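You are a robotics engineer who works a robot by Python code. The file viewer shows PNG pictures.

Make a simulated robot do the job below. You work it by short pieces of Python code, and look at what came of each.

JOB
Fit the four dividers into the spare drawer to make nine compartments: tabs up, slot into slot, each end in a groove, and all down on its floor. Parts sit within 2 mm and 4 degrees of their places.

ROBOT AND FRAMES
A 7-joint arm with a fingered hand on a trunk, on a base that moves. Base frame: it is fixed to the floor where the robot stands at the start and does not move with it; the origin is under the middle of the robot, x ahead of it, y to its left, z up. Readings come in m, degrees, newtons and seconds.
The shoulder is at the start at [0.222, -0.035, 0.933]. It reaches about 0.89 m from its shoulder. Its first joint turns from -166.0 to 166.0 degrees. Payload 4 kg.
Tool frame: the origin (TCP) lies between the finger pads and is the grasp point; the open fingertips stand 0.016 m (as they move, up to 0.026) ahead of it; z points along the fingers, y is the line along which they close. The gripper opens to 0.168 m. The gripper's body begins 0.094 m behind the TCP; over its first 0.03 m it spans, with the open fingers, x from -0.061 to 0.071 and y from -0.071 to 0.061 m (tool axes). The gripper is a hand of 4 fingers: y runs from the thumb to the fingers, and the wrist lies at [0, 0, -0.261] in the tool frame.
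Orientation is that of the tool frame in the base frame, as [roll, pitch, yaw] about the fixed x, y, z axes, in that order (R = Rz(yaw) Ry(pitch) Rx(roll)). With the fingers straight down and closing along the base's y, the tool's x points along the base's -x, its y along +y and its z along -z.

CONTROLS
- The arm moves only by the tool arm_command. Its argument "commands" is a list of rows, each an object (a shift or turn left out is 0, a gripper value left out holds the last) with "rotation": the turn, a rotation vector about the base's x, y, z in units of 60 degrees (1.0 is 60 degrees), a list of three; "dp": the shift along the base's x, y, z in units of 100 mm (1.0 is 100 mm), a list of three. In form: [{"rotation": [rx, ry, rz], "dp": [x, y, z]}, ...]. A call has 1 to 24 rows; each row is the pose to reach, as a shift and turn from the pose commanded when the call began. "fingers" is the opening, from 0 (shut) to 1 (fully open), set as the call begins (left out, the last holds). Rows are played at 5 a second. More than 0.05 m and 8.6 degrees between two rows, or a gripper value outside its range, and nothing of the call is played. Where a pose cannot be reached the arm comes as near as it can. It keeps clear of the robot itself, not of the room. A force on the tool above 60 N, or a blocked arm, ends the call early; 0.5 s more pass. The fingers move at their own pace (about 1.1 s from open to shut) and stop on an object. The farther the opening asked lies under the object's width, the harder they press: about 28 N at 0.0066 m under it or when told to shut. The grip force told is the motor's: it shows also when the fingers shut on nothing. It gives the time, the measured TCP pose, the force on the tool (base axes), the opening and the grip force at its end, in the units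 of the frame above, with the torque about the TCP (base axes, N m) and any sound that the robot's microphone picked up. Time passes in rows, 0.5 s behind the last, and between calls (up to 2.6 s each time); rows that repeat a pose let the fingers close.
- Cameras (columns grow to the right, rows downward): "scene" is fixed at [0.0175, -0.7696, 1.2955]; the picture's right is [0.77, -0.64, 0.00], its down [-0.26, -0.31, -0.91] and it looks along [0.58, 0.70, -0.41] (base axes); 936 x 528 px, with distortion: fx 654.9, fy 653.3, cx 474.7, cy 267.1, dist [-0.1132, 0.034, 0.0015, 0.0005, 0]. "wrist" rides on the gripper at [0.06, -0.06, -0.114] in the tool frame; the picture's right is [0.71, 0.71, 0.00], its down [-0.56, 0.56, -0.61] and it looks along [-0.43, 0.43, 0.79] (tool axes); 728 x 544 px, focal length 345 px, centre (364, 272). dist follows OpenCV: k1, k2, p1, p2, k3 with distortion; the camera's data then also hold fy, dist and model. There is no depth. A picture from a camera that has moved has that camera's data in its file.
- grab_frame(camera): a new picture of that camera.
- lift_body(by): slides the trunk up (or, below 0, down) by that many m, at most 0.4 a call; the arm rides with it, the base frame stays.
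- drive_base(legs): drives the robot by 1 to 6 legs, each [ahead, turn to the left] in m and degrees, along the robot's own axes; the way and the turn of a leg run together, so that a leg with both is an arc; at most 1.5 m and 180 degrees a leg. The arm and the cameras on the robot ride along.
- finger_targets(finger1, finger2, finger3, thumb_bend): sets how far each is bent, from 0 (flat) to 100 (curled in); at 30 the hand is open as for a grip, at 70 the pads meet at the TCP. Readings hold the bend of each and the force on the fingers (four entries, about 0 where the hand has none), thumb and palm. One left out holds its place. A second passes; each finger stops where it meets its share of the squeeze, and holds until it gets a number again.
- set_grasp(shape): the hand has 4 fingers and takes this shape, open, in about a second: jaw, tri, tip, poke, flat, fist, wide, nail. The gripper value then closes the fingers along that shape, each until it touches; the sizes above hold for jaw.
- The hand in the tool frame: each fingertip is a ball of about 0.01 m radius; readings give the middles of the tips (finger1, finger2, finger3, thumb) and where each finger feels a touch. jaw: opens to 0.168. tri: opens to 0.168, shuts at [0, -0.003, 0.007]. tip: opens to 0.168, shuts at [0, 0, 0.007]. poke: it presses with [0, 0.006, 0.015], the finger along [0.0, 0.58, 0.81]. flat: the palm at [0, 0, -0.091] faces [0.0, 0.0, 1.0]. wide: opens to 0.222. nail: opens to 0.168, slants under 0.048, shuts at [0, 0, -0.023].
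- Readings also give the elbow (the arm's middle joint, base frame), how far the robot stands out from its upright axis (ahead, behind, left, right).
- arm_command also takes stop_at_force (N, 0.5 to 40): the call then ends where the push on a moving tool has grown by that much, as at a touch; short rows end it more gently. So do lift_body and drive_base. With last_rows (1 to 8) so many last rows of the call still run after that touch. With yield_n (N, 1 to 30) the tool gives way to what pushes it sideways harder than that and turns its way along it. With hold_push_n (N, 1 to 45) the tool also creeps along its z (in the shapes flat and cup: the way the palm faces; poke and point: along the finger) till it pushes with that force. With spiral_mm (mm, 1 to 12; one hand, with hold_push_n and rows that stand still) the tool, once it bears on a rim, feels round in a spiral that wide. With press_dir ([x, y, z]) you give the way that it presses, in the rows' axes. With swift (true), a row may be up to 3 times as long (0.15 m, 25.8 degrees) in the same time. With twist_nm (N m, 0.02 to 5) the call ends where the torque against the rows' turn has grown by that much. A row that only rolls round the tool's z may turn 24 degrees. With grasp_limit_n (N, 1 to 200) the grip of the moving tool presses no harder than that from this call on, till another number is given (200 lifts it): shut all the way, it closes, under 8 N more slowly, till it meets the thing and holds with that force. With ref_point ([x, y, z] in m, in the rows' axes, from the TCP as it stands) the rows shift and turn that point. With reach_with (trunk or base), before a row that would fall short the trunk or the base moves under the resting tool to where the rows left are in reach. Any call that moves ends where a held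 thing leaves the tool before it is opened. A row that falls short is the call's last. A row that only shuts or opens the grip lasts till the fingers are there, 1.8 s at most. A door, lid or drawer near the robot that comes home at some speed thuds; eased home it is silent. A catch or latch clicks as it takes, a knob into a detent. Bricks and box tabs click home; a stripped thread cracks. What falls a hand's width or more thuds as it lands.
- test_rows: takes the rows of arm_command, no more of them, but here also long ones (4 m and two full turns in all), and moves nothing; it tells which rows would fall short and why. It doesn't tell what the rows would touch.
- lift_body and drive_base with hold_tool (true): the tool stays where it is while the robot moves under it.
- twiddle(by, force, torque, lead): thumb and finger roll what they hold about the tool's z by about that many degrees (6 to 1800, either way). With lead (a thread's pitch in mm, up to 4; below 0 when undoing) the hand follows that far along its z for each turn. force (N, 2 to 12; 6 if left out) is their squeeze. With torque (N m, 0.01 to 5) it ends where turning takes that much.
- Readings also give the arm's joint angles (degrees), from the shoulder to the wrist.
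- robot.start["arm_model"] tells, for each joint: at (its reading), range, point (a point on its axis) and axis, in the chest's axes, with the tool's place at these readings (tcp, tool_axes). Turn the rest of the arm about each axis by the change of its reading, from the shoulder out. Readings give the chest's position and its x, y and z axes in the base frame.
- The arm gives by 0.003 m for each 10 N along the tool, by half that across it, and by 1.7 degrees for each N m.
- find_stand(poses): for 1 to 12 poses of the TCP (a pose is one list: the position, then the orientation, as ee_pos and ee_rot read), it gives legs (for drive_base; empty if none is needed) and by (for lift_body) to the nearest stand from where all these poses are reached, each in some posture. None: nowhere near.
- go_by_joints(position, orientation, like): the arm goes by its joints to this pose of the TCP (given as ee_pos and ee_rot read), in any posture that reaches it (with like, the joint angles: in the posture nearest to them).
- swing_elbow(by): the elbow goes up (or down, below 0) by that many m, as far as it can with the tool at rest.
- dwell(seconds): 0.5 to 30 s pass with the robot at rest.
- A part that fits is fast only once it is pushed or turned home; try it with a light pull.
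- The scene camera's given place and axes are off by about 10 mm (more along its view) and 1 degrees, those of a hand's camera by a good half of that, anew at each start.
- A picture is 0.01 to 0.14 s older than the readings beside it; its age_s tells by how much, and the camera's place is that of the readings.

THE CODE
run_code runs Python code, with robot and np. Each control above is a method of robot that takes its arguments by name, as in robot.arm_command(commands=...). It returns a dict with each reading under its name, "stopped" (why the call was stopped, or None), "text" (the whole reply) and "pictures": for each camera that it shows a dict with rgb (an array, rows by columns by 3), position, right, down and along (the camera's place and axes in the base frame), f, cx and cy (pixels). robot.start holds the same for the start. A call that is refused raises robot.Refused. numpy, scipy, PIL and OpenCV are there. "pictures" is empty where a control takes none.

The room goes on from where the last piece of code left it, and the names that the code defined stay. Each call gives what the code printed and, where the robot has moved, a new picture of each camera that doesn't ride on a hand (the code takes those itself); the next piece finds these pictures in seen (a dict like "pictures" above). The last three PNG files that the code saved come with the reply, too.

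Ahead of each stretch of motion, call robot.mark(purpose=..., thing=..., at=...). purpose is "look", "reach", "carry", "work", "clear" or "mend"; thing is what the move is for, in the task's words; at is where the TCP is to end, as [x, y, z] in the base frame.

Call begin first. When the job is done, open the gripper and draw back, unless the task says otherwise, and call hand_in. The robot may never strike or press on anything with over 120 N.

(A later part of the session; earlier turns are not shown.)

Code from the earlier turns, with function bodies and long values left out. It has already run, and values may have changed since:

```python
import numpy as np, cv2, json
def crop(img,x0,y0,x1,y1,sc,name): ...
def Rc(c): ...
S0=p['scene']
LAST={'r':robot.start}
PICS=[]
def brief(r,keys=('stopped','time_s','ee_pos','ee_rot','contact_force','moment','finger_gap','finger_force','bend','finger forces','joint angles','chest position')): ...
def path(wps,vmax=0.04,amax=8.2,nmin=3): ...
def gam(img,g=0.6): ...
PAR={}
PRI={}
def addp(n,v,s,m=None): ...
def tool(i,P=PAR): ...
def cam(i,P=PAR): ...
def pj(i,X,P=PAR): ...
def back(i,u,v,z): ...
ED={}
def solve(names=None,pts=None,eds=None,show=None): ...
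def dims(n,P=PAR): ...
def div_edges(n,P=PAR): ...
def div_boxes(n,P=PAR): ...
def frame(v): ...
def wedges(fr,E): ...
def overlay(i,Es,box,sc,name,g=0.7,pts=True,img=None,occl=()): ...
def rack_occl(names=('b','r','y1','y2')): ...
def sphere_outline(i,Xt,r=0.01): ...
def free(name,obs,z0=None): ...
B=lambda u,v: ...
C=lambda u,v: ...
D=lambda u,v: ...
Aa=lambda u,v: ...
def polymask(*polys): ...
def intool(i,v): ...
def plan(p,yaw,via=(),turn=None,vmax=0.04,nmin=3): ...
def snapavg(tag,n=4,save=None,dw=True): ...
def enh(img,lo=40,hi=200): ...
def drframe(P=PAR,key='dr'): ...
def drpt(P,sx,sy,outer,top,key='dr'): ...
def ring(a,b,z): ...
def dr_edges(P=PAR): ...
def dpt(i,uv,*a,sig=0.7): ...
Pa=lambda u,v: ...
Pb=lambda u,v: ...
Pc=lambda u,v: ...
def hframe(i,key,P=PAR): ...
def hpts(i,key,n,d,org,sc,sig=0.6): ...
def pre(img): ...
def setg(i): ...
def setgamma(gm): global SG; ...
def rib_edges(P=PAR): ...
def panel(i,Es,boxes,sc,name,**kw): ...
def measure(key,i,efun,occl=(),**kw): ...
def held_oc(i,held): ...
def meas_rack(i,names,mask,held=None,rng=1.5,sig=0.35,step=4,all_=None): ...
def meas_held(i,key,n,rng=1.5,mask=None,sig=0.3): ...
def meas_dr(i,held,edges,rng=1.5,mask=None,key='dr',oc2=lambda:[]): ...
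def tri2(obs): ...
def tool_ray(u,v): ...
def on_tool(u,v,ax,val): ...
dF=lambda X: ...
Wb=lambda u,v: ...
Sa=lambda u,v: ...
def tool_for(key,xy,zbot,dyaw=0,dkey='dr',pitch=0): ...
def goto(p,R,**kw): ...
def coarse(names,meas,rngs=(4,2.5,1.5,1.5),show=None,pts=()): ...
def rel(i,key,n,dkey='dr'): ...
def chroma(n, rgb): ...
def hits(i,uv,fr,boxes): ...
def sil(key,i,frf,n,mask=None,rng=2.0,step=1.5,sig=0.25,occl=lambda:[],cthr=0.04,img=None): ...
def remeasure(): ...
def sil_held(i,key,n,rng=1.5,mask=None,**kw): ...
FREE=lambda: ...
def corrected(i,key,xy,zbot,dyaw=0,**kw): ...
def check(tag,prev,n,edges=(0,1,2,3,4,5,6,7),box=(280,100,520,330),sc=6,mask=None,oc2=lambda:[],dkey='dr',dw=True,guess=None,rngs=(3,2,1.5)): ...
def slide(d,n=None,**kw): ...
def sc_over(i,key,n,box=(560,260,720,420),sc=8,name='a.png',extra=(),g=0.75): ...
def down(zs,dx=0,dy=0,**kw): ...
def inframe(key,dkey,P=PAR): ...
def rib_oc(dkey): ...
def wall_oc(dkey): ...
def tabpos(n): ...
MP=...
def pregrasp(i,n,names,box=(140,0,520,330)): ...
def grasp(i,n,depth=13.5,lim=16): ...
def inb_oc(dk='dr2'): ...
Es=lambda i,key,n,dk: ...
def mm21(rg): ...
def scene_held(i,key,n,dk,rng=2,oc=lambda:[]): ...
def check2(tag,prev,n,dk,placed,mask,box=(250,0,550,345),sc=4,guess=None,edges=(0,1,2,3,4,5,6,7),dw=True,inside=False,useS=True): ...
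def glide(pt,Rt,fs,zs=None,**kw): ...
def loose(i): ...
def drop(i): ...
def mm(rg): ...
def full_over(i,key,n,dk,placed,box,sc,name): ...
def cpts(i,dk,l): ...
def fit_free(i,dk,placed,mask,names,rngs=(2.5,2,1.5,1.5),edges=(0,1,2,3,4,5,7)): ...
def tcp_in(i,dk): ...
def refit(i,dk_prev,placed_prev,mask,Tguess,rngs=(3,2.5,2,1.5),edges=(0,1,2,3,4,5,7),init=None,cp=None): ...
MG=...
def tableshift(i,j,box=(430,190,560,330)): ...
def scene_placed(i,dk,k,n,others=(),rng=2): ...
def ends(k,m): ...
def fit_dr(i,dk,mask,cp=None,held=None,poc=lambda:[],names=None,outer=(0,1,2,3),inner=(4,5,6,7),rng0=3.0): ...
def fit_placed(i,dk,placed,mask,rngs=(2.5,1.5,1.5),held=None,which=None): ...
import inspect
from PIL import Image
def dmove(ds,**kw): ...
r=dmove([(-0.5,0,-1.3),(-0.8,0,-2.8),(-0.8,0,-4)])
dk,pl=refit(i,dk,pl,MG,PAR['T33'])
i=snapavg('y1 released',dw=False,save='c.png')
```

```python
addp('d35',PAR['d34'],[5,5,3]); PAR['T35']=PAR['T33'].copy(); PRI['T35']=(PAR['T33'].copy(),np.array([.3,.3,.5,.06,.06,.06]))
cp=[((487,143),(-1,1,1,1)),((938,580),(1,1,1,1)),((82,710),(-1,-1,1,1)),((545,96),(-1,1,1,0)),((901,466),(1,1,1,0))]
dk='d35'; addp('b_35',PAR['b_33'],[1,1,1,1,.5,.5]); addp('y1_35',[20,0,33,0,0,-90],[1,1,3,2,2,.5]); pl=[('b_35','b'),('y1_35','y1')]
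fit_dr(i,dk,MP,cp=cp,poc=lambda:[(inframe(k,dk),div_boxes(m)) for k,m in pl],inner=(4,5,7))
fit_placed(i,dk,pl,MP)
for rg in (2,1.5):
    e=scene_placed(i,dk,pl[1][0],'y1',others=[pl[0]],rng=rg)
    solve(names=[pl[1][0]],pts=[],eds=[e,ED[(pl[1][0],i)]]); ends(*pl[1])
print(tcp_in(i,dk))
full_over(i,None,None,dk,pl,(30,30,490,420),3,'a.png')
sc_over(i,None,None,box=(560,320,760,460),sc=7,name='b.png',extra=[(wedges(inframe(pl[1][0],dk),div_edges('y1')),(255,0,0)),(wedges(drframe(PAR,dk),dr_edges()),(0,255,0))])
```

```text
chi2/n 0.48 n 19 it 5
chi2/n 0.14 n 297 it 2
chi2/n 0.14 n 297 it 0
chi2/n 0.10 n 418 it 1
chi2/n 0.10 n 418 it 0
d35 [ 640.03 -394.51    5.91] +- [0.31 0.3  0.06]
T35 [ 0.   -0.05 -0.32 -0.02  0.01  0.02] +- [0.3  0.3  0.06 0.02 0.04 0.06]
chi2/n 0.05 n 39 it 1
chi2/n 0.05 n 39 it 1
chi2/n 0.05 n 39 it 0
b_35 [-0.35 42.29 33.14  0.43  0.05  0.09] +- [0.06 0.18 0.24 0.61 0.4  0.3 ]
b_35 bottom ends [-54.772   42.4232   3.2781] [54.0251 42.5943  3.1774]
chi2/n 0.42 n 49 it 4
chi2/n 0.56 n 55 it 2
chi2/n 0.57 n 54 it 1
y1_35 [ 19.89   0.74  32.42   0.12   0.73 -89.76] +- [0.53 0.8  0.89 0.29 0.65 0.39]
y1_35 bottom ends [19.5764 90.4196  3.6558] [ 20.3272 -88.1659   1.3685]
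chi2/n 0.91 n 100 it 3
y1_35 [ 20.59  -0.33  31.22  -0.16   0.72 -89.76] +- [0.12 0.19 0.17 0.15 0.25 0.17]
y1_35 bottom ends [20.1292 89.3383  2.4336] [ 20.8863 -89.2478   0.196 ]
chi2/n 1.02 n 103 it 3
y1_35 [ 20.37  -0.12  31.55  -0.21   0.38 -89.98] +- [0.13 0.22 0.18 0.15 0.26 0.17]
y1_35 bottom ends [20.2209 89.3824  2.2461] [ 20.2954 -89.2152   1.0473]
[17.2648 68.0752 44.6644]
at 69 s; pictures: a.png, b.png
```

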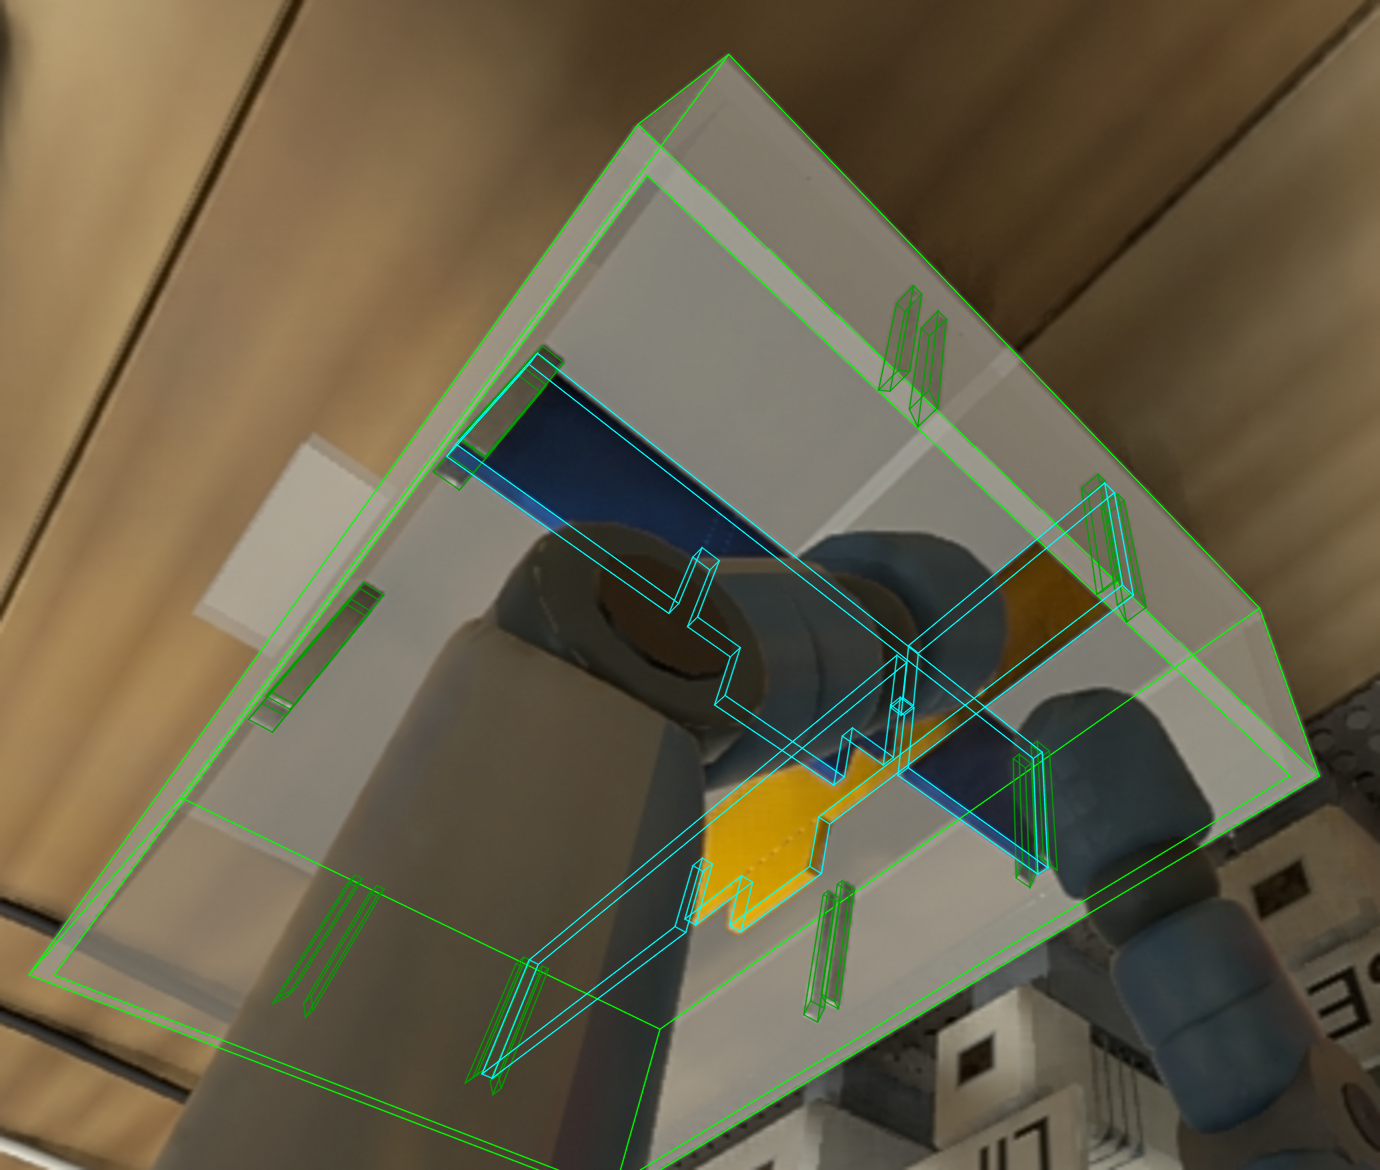

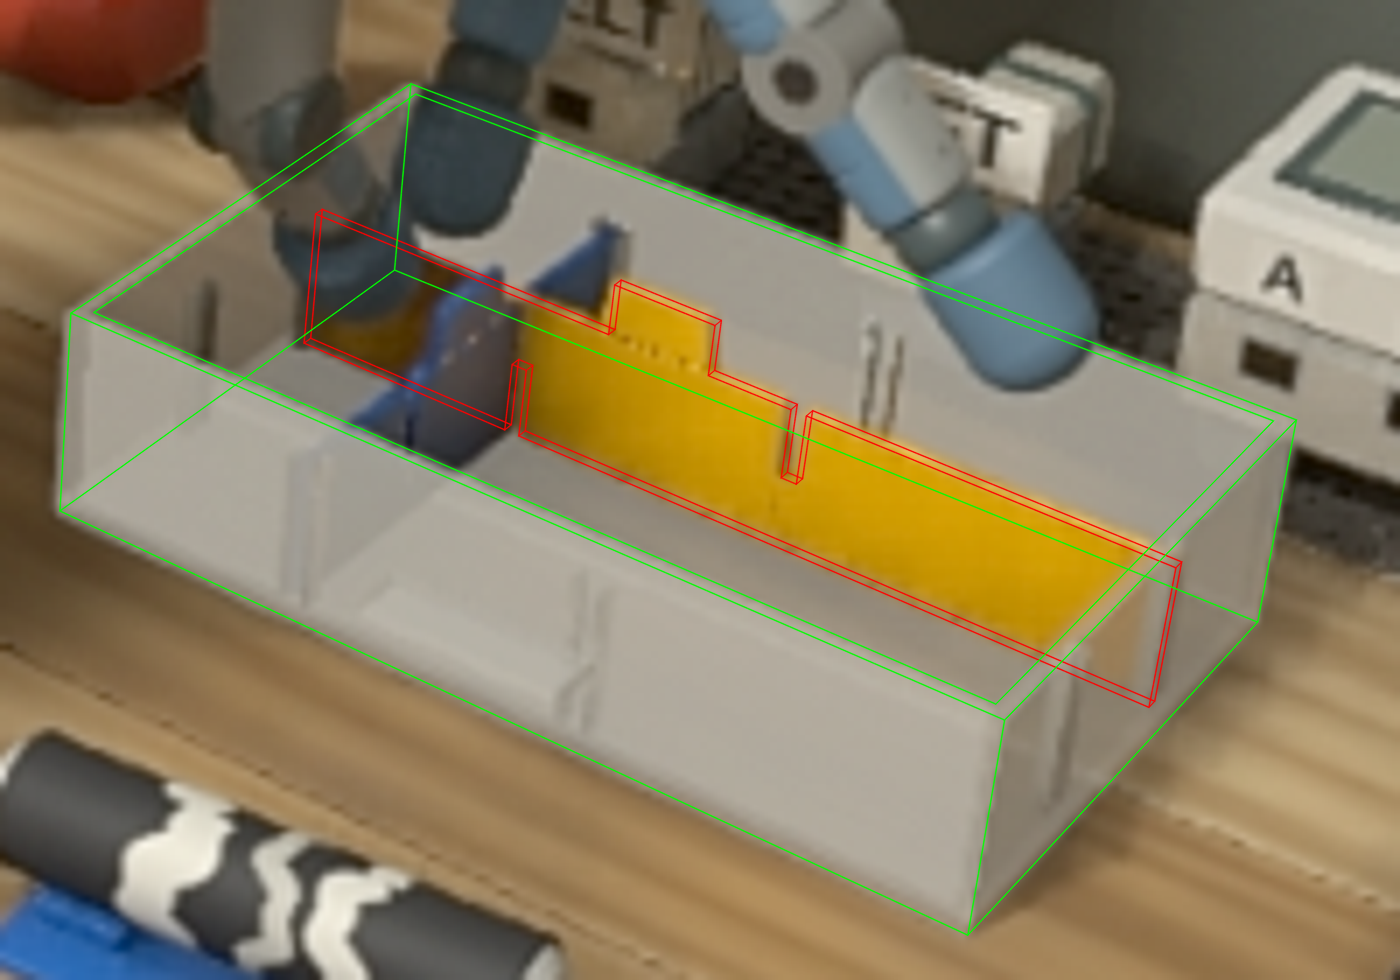

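```python
for j,c in enumerate(PICS):
    if j>=10: print(j,c['tag'],c['ee_pos'],c['ee_rot'],np.round(PAR.get(f'T{j}',np.zeros(6)),2), c['tips'][[0,2]].tolist())
for k in ['hy1','h22','h23','h24','h25','rack_y2','rack_y1','rack_r','dd','sl','drd','gv','rib']: print(k,np.round(PAR[k],2))
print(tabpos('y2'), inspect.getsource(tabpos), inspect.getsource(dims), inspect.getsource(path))
```

```text
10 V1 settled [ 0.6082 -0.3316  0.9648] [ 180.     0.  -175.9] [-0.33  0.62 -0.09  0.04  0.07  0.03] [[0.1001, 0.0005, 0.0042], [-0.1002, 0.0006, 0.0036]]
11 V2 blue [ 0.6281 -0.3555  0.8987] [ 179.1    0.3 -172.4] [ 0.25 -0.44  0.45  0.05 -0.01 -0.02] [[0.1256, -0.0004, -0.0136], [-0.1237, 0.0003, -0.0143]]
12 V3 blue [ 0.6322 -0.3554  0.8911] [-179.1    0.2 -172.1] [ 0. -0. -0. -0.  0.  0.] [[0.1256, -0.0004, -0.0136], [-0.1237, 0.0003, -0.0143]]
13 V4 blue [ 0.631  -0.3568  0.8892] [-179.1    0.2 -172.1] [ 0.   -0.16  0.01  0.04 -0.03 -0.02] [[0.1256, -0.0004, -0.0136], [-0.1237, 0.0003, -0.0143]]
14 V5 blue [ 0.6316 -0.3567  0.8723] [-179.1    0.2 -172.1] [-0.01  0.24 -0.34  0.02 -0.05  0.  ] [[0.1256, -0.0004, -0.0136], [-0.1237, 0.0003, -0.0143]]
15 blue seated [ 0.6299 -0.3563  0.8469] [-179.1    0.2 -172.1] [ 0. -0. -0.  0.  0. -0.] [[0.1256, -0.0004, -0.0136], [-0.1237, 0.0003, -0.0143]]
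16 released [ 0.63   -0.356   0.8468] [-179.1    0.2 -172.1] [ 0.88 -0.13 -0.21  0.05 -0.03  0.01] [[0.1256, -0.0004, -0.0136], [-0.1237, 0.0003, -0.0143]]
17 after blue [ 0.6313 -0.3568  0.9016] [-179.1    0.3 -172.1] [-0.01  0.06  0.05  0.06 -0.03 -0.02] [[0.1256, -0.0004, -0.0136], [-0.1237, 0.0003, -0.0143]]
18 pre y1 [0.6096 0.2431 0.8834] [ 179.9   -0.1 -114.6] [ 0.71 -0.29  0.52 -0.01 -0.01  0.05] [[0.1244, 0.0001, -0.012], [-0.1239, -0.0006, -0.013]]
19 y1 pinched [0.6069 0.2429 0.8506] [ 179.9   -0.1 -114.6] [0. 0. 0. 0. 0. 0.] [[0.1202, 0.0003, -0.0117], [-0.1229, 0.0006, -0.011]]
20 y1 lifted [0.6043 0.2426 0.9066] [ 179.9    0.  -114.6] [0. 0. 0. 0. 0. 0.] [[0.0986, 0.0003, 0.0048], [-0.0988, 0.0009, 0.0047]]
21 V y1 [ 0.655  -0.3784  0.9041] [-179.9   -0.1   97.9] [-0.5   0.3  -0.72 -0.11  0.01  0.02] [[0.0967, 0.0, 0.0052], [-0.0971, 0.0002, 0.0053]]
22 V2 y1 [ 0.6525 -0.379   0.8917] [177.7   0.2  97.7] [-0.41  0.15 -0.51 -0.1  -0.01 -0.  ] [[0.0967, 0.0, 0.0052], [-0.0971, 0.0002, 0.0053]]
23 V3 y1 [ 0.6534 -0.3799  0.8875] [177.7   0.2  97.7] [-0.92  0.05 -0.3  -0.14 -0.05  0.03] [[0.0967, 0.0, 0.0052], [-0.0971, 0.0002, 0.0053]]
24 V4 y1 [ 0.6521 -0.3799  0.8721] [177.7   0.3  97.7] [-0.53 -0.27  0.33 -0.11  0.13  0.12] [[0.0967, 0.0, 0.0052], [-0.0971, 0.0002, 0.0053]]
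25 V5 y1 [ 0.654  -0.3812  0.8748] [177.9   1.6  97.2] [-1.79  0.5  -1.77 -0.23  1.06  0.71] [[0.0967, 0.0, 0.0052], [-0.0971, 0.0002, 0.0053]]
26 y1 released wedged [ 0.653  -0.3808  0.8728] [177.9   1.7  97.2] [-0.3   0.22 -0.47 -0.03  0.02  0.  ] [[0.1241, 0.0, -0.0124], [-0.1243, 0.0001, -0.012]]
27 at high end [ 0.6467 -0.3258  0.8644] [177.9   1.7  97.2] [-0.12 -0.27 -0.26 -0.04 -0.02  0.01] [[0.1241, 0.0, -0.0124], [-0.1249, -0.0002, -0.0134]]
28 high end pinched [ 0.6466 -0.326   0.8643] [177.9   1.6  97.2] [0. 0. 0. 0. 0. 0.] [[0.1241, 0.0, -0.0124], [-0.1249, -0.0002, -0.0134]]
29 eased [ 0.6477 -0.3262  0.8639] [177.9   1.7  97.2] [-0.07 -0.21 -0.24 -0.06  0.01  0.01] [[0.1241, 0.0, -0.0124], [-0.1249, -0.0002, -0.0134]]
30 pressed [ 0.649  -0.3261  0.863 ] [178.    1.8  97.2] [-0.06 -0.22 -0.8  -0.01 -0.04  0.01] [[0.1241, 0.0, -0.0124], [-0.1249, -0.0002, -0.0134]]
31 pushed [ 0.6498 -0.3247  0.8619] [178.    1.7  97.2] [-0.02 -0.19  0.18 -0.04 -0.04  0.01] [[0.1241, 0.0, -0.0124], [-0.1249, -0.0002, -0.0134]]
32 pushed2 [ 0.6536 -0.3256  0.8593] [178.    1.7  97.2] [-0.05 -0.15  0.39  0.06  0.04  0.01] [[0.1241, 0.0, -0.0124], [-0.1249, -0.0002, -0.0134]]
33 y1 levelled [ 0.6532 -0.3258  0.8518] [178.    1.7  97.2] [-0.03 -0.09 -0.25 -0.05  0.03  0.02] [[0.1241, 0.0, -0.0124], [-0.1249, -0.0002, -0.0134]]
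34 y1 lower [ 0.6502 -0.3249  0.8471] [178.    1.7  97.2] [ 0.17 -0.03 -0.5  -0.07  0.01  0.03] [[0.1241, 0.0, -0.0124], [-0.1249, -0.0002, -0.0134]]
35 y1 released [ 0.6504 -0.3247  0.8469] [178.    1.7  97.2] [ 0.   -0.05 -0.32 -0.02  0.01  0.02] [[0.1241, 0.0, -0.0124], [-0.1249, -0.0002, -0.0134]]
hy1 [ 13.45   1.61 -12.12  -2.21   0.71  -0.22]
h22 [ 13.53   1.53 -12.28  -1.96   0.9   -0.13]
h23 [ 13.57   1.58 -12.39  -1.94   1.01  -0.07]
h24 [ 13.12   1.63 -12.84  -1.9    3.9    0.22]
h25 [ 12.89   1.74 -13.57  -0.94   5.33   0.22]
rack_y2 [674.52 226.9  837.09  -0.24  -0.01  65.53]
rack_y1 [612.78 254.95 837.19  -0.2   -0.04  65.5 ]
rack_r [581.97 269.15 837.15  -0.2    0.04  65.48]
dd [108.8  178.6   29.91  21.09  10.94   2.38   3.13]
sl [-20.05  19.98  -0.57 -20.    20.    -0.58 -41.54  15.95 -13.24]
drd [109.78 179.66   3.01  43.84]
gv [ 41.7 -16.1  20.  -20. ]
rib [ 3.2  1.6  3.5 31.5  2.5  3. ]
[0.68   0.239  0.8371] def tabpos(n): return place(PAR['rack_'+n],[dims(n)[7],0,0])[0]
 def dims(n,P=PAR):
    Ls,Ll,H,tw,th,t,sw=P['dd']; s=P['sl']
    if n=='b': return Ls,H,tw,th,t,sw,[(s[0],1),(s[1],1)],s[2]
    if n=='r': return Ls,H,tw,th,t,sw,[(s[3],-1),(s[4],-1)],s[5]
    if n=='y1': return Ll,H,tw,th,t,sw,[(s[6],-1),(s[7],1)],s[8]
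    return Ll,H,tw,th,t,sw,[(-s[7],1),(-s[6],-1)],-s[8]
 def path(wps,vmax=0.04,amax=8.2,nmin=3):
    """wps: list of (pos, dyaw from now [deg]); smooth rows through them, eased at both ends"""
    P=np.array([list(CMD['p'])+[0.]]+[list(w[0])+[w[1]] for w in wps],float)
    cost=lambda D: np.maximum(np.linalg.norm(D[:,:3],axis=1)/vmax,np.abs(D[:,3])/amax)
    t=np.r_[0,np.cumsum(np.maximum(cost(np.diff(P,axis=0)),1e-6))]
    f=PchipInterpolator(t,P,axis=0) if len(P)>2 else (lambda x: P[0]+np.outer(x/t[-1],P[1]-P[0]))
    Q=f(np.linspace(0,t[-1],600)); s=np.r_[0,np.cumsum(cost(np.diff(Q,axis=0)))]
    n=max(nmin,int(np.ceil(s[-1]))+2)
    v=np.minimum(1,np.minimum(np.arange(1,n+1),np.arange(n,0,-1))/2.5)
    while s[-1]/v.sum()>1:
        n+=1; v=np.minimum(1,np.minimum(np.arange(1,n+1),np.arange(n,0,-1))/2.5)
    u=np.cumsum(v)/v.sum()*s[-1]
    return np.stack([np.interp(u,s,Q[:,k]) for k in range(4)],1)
at 69 s; pictures: none, as the robot has not moved
```

```python
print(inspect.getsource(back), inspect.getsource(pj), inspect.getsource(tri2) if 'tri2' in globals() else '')
for j in range(0,10): print(j,PICS[j]['tag'],PICS[j]['ee_pos'],PICS[j]['ee_rot'])
Image.fromarray(gam(PICS[18]['rgb'],0.7)).resize((1456,1088),Image.LANCZOS).save('a.png')
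Image.fromarray(gam(PICS[1]['rgb'],0.7)).resize((1456,1088),Image.LANCZOS).save('b.png')
Image.fromarray(gam(PICS[2]['rgb'],0.7)).resize((1456,1088),Image.LANCZOS).save('c.png')
```

```text
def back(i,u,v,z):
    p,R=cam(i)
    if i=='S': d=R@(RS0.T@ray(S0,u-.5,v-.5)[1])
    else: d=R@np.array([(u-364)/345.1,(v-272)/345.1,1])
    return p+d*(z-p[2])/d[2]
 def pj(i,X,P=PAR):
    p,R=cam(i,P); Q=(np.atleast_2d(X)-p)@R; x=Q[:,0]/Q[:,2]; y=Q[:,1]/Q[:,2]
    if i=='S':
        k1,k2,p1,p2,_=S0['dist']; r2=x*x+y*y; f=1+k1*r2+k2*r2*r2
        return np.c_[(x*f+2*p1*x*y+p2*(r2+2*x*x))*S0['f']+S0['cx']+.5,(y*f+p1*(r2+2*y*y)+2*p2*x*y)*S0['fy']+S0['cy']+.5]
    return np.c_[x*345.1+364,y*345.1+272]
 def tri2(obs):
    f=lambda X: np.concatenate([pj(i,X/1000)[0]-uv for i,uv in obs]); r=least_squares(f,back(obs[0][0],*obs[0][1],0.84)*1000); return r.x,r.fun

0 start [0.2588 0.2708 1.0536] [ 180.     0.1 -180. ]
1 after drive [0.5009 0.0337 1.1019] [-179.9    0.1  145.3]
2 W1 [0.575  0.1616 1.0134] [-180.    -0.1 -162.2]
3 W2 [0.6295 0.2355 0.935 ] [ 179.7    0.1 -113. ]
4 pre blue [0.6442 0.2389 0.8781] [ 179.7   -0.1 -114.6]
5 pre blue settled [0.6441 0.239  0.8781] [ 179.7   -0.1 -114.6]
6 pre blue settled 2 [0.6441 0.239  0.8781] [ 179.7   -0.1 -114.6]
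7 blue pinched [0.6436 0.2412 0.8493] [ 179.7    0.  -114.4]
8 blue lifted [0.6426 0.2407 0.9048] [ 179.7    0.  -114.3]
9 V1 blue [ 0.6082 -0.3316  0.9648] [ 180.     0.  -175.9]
at 69 s; pictures: a.png, b.png, c.png
```

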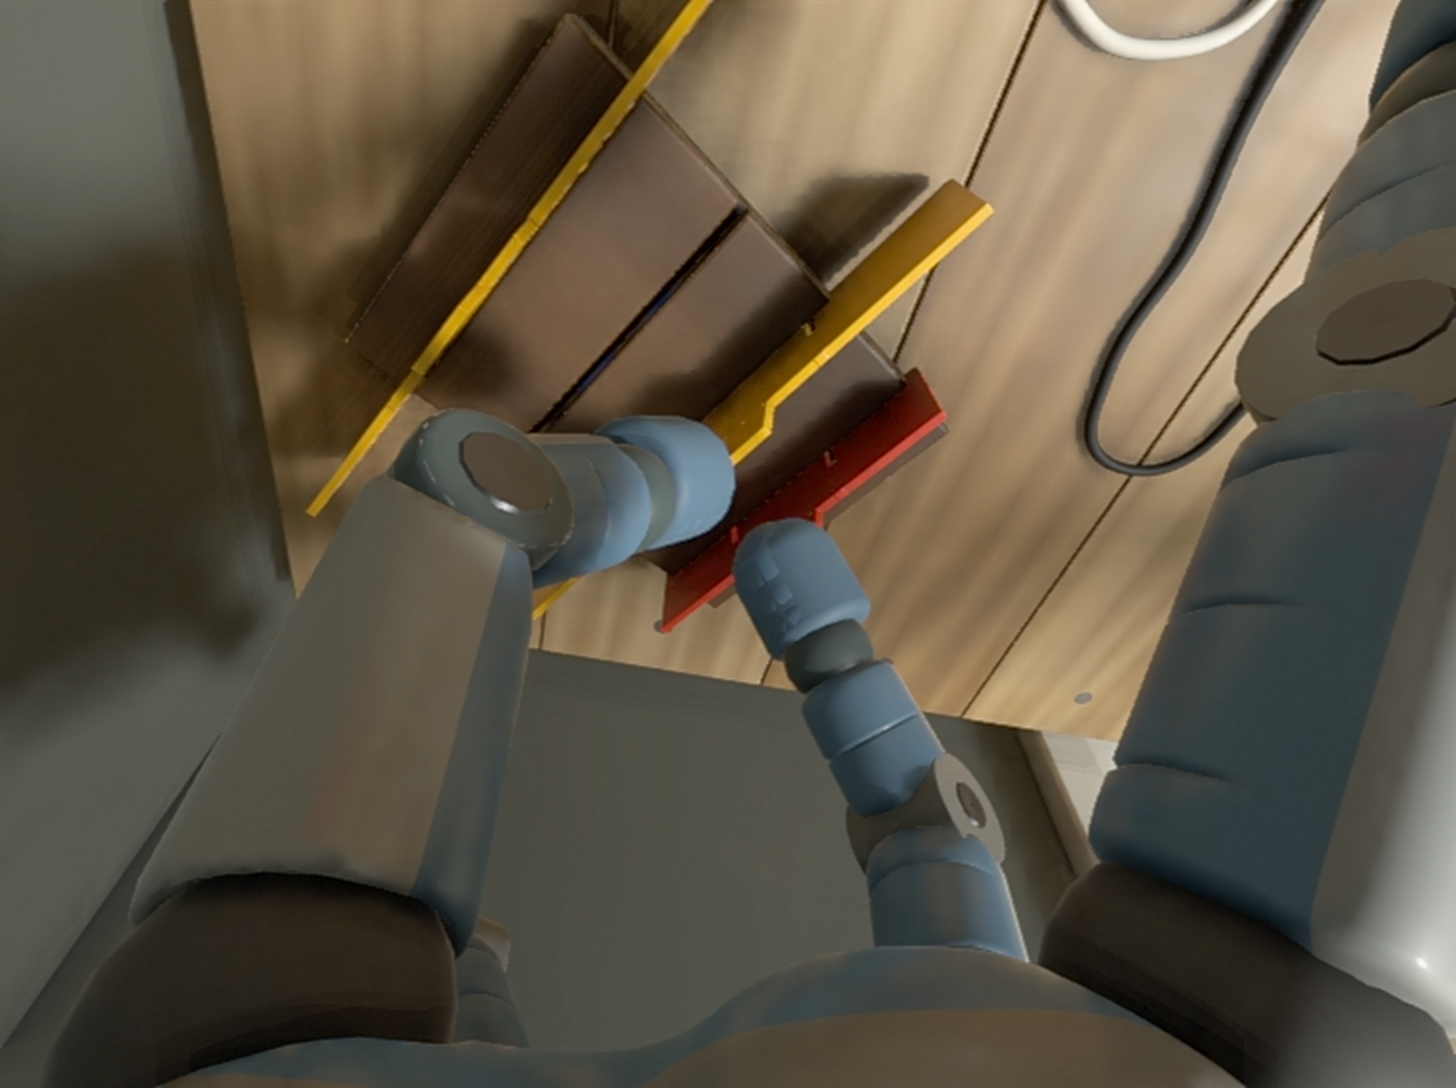

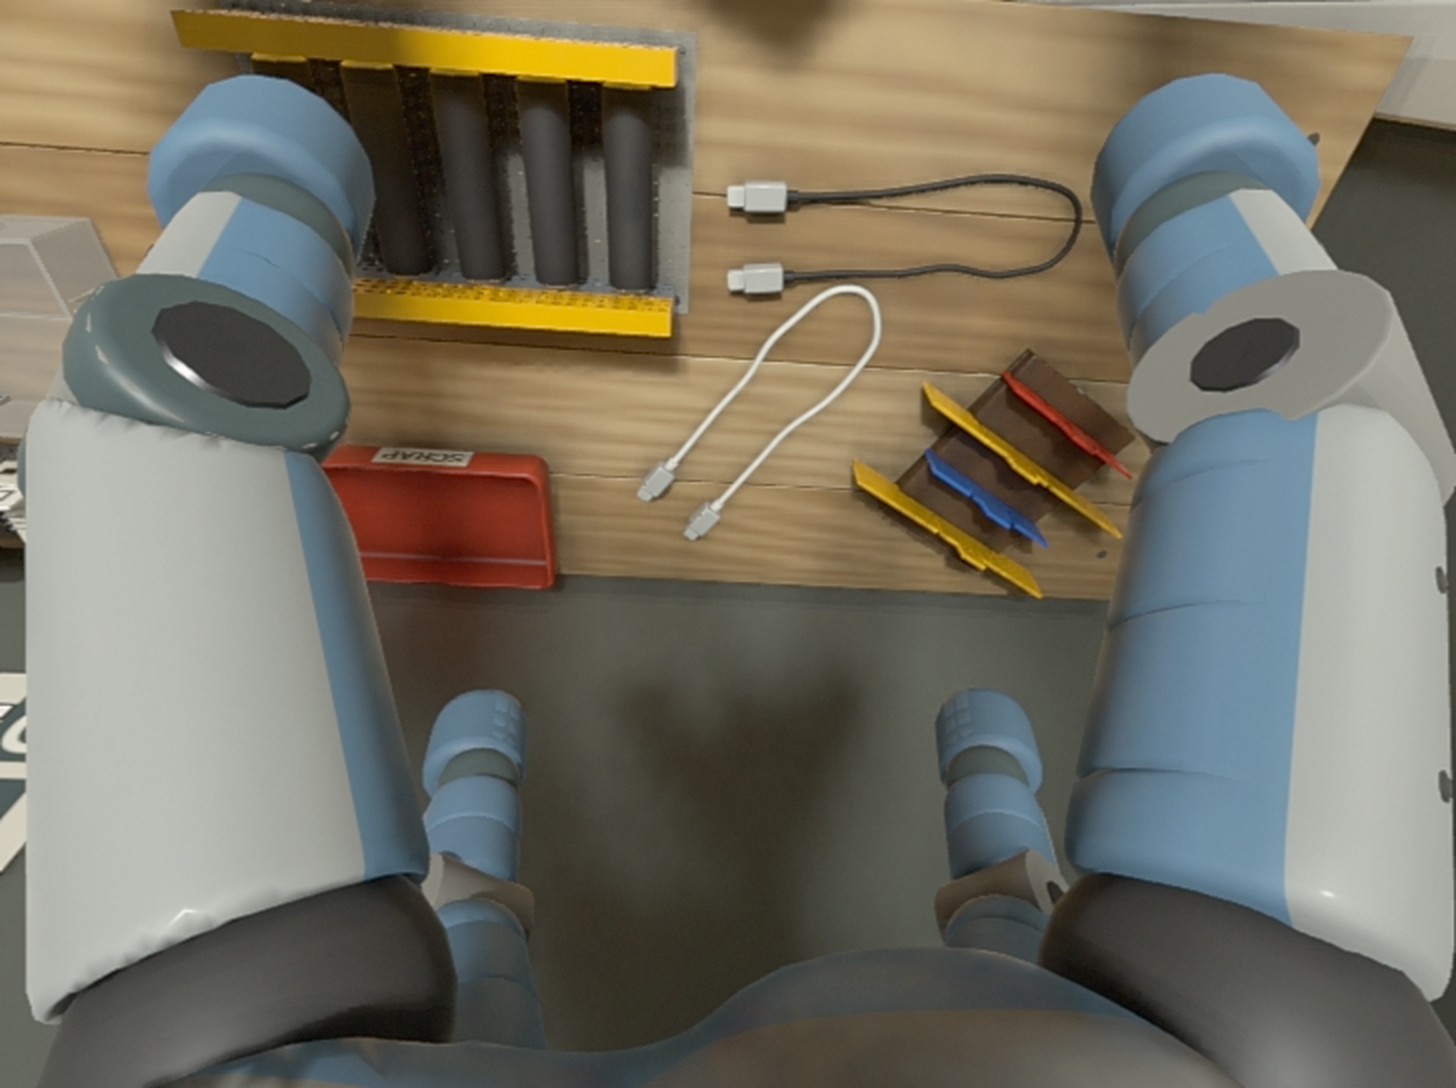

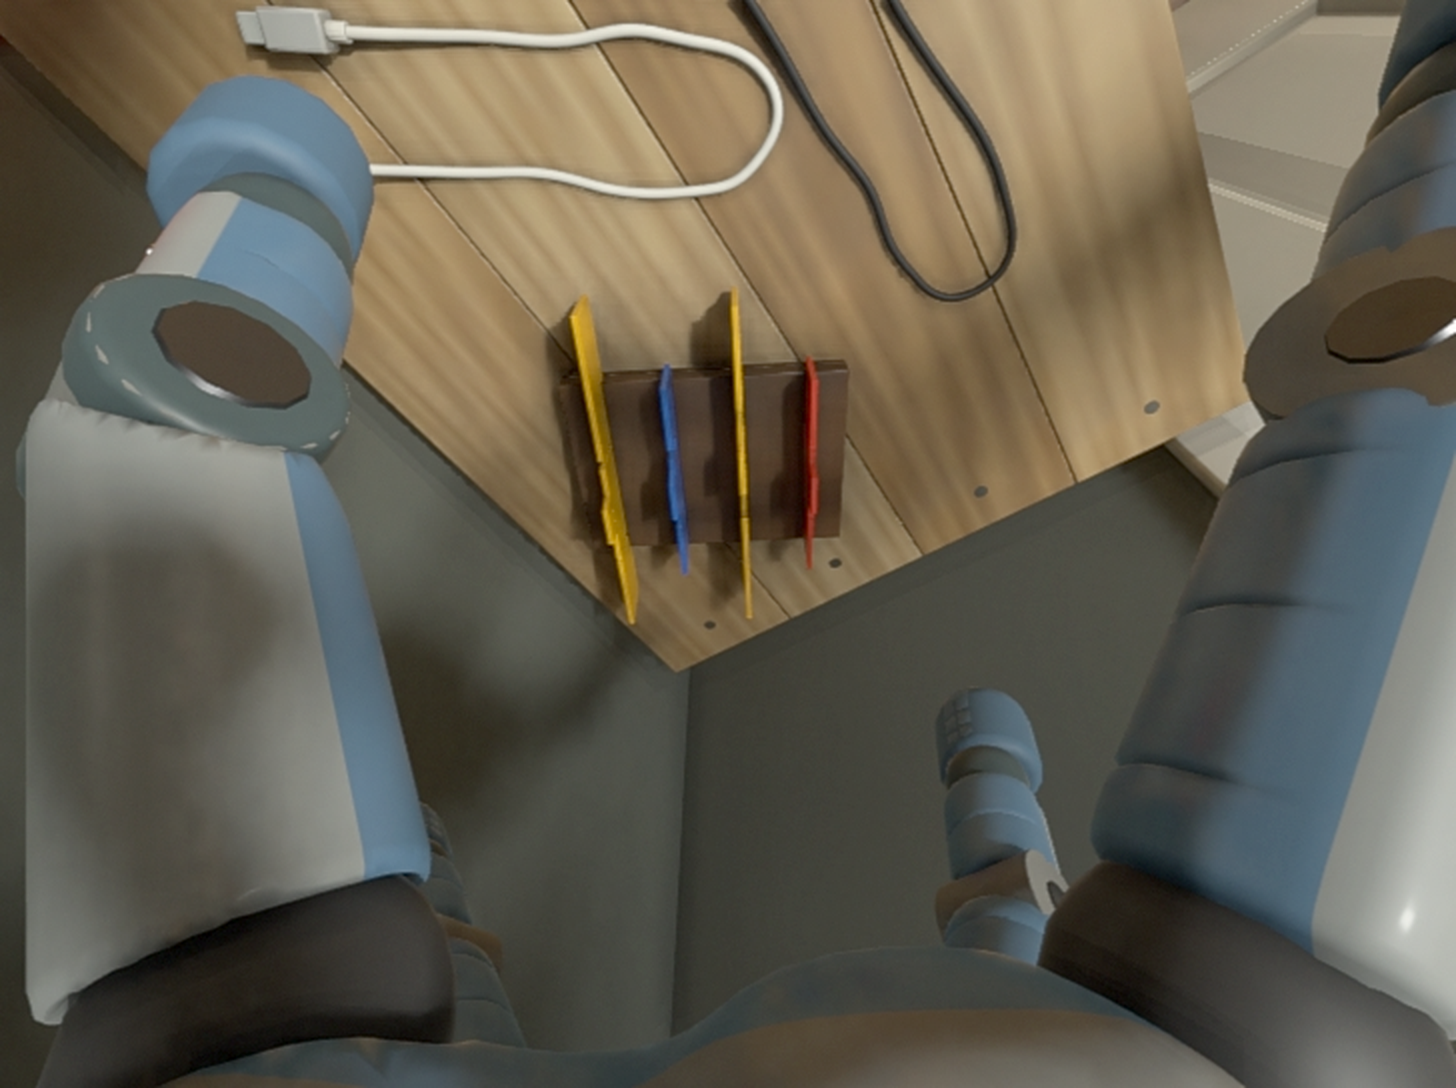

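```python
tz=PAR['tz'][0]/1000
for j,uv in [(18,(190,5)),(18,(295,590)),(2,(345,360)),(2,(678,670)),(2,(20,55)),(1,(560,574)),(1,(1105,601)),(2,(1075,483)),(18,(165,5)),(2,(380,420))]:
    print(j,uv,np.round(back(j,uv[0]/2,uv[1]/2,tz)*1000,1))
Image.fromarray(gam(PICS[3]['rgb'],0.6)).resize((1456,1088),Image.LANCZOS).save('a.png')
Image.fromarray(gam(S0['rgb'],0.6)).resize((1872,1056),Image.LANCZOS).save('b.png')
Image.fromarray(gam(PICS[7]['rgb'],0.6)).resize((1456,1088),Image.LANCZOS).save('c.png')
```

```text
18 (190, 5) [752.3 202.1 802.1]
18 (295, 590) [732.4 378.5 802.1]
2 (345, 360) [761.6 118.8 802.1]
2 (678, 670) [728.7 387.3 802.1]
2 (20, 55) [778.7 -27.5 802.1]
1 (560, 574) [780.4 -48.3 802.1]
1 (1105, 601) [733.  386.7 802.1]
2 (1075, 483) [457.7 358.4 802.1]
18 (165, 5) [757.5 204.1 802.1]
2 (380, 420) [770.3 151.  802.1]
at 69 s; pictures: a.png, b.png, c.png
```

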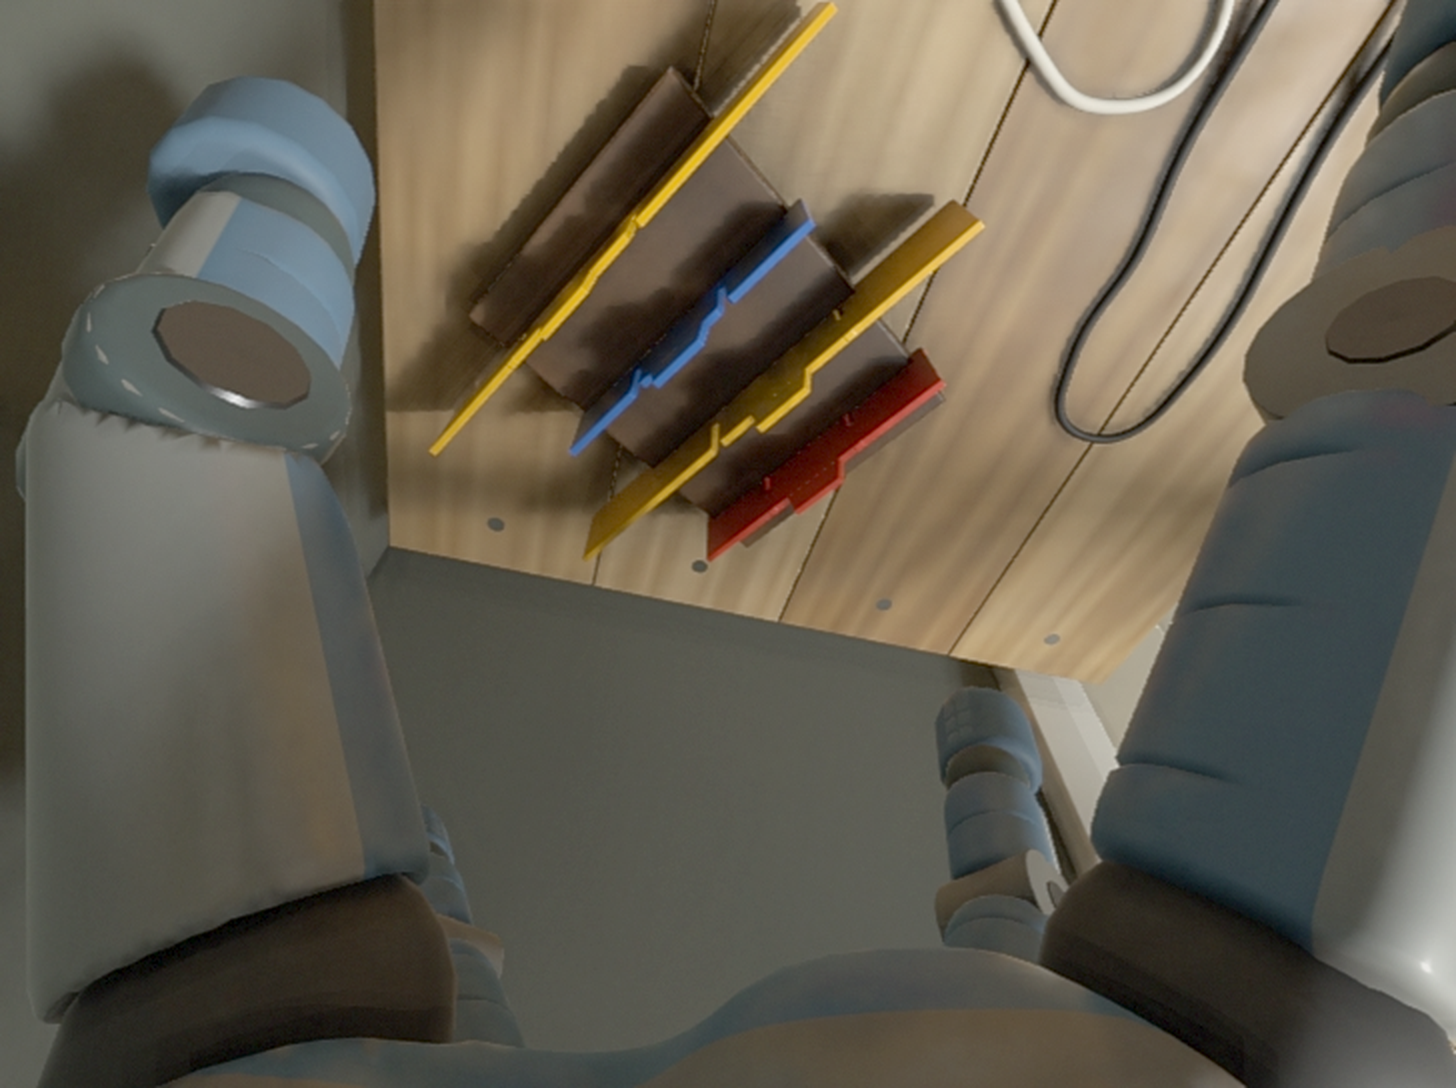

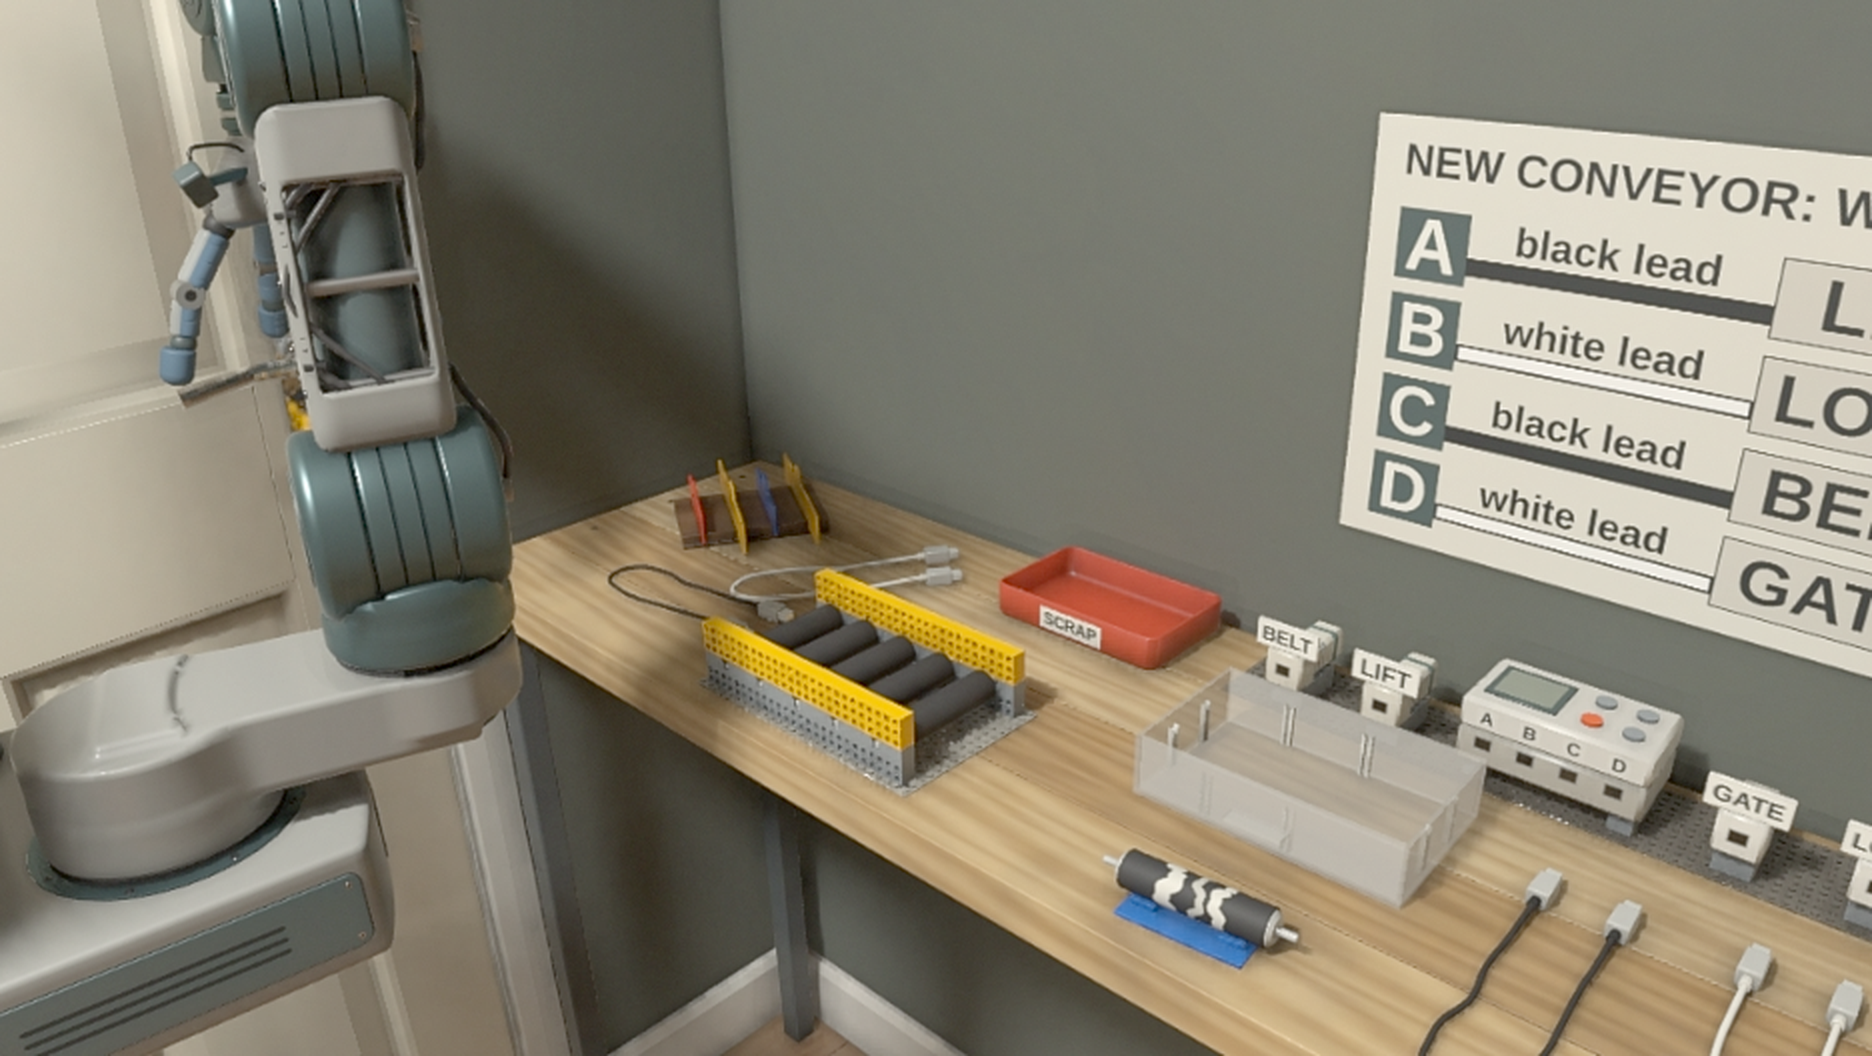

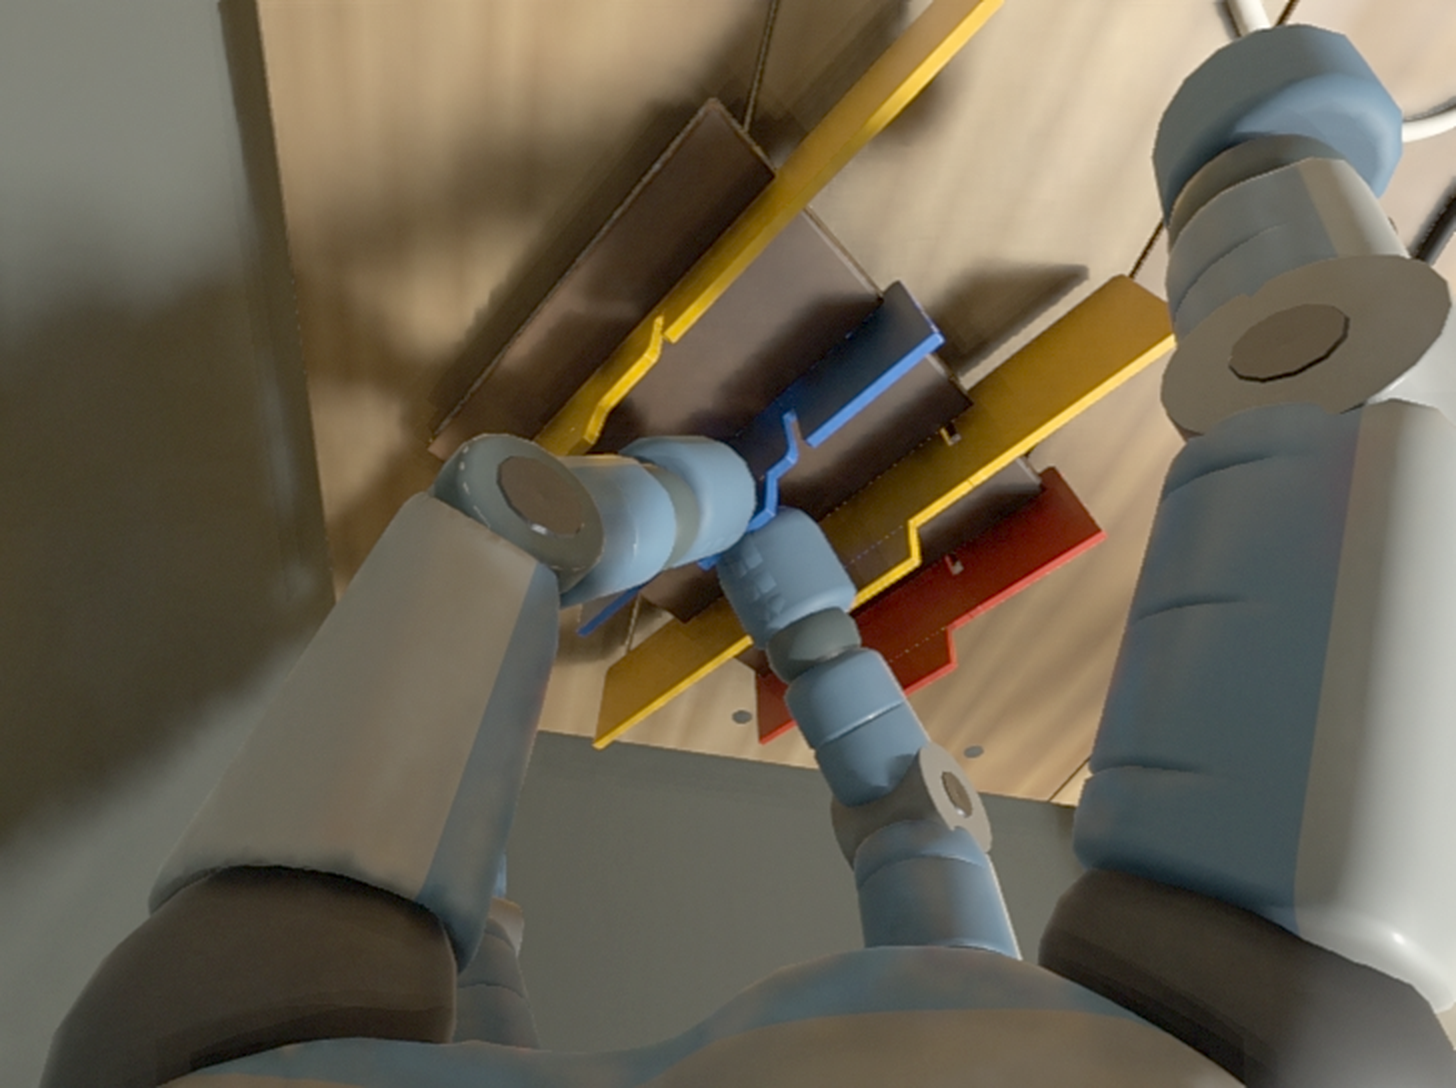

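```python
obs=[(2,(690,668)),(2,(681,850)),(2,(672,1035)),(3,(386,552)),(3,(369,577)),('S',(718,2)),('S',(735,240)),('S',(751,455))]
def rays(j,uv):
    p=cam(j)[0]; q=back(j,uv[0]/2,uv[1]/2,p[2]-0.1); d=q-p
    return p,d
A=[];b=[]
for j,uv in obs:
    p,d=rays(j,uv); n=np.array([-d[1],d[0]]); n/=np.linalg.norm(n); w=0.5 if j=='S' else 1
    A.append(n*w); b.append(n@p[:2]*w); print(j,np.round(p,3),np.round(np.degrees(np.arctan2(d[1],d[0])),2))
A=np.array(A); b=np.array(b); c,res,_,_=np.linalg.lstsq(A,b,rcond=None); print(c*1000,(A@c-b)*1000)
```

```text
2 [0.535 0.086 1.126] 58.64
2 [0.535 0.086 1.126] 58.65
2 [0.535 0.086 1.126] 58.68
3 [0.663 0.156 1.048] 73.63
3 [0.663 0.156 1.048] 73.5
S [ 0.017 -0.781  1.3  ] 59.04
S [ 0.017 -0.781  1.3  ] 59.02
S [ 0.017 -0.781  1.3  ] 59.04
[742.3804 426.128 ] [ 0.3493  0.2212  0.0652 -0.2942  0.3139 -0.5156 -0.3273 -0.4671]
at 69 s; pictures: none, as the robot has not moved
```

```python
S=np.round(PICS[35]['S']).astype(np.uint8)
p,R=tool(35)
Es=[]
for z,rad in [(-0.261,0.05),(-0.261,0.07),(-0.125,0.06)]:
    a=np.linspace(0,2*np.pi,25); X=p+(R@np.c_[rad*np.cos(a),rad*np.sin(a),np.full(25,z)].T).T
    Es+= [(X[k],X[k+1]) for k in range(24)]
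Es.append((p,p+R@np.array([0,0,-0.33])))
overlay('S',[(Es,(255,0,0))],(500,90,740,300),5,'a.png',g=0.6,img=S,pts=False)
am=robot.start['arm_model']; print(am)
```

```text
{'at': [12.17, -91.17, -2.69, 92.46, -17.73, 90.22, 6.72], 'range': [[-164.0, 164.0], [-135.0, 135.0], [-84.0, 118.0], [2.0, 147.0], [-84.0, 84.0], [-115.0, 115.0], [-172.0, 172.0]], 'point': [[0.06, -0.0003, -0.1597], [0.2222, -0.0353, -0.0797], [0.2222, -0.0353, 0.0001], [0.2267, -0.0122, 0.2637], [0.2671, 0.1953, 0.3006], [0.2583, 0.2696, 0.3009], [0.2584, 0.2696, 0.2309]], 'axis': [[0.0, 0.0003, -1.0], [0.0, 0.0003, -1.0], [-0.9816, 0.1909, 0.0], [-0.9816, 0.1909, 0.0], [0.0008, 0.0042, -1.0], [-0.9931, -0.1171, -0.0013], [0.0013, 0.0003, -1.0]], 'slides': [False, False, False, False, False, False, False], 'tcp': [0.2586, 0.2697, 0.0401], 'tool_axes': [[-1.0, -0.0001, -0.0013], [-0.0001, 1.0, 0.0003], [0.0013, 0.0003, -1.0]]}
at 69 s; pictures: a.png
```

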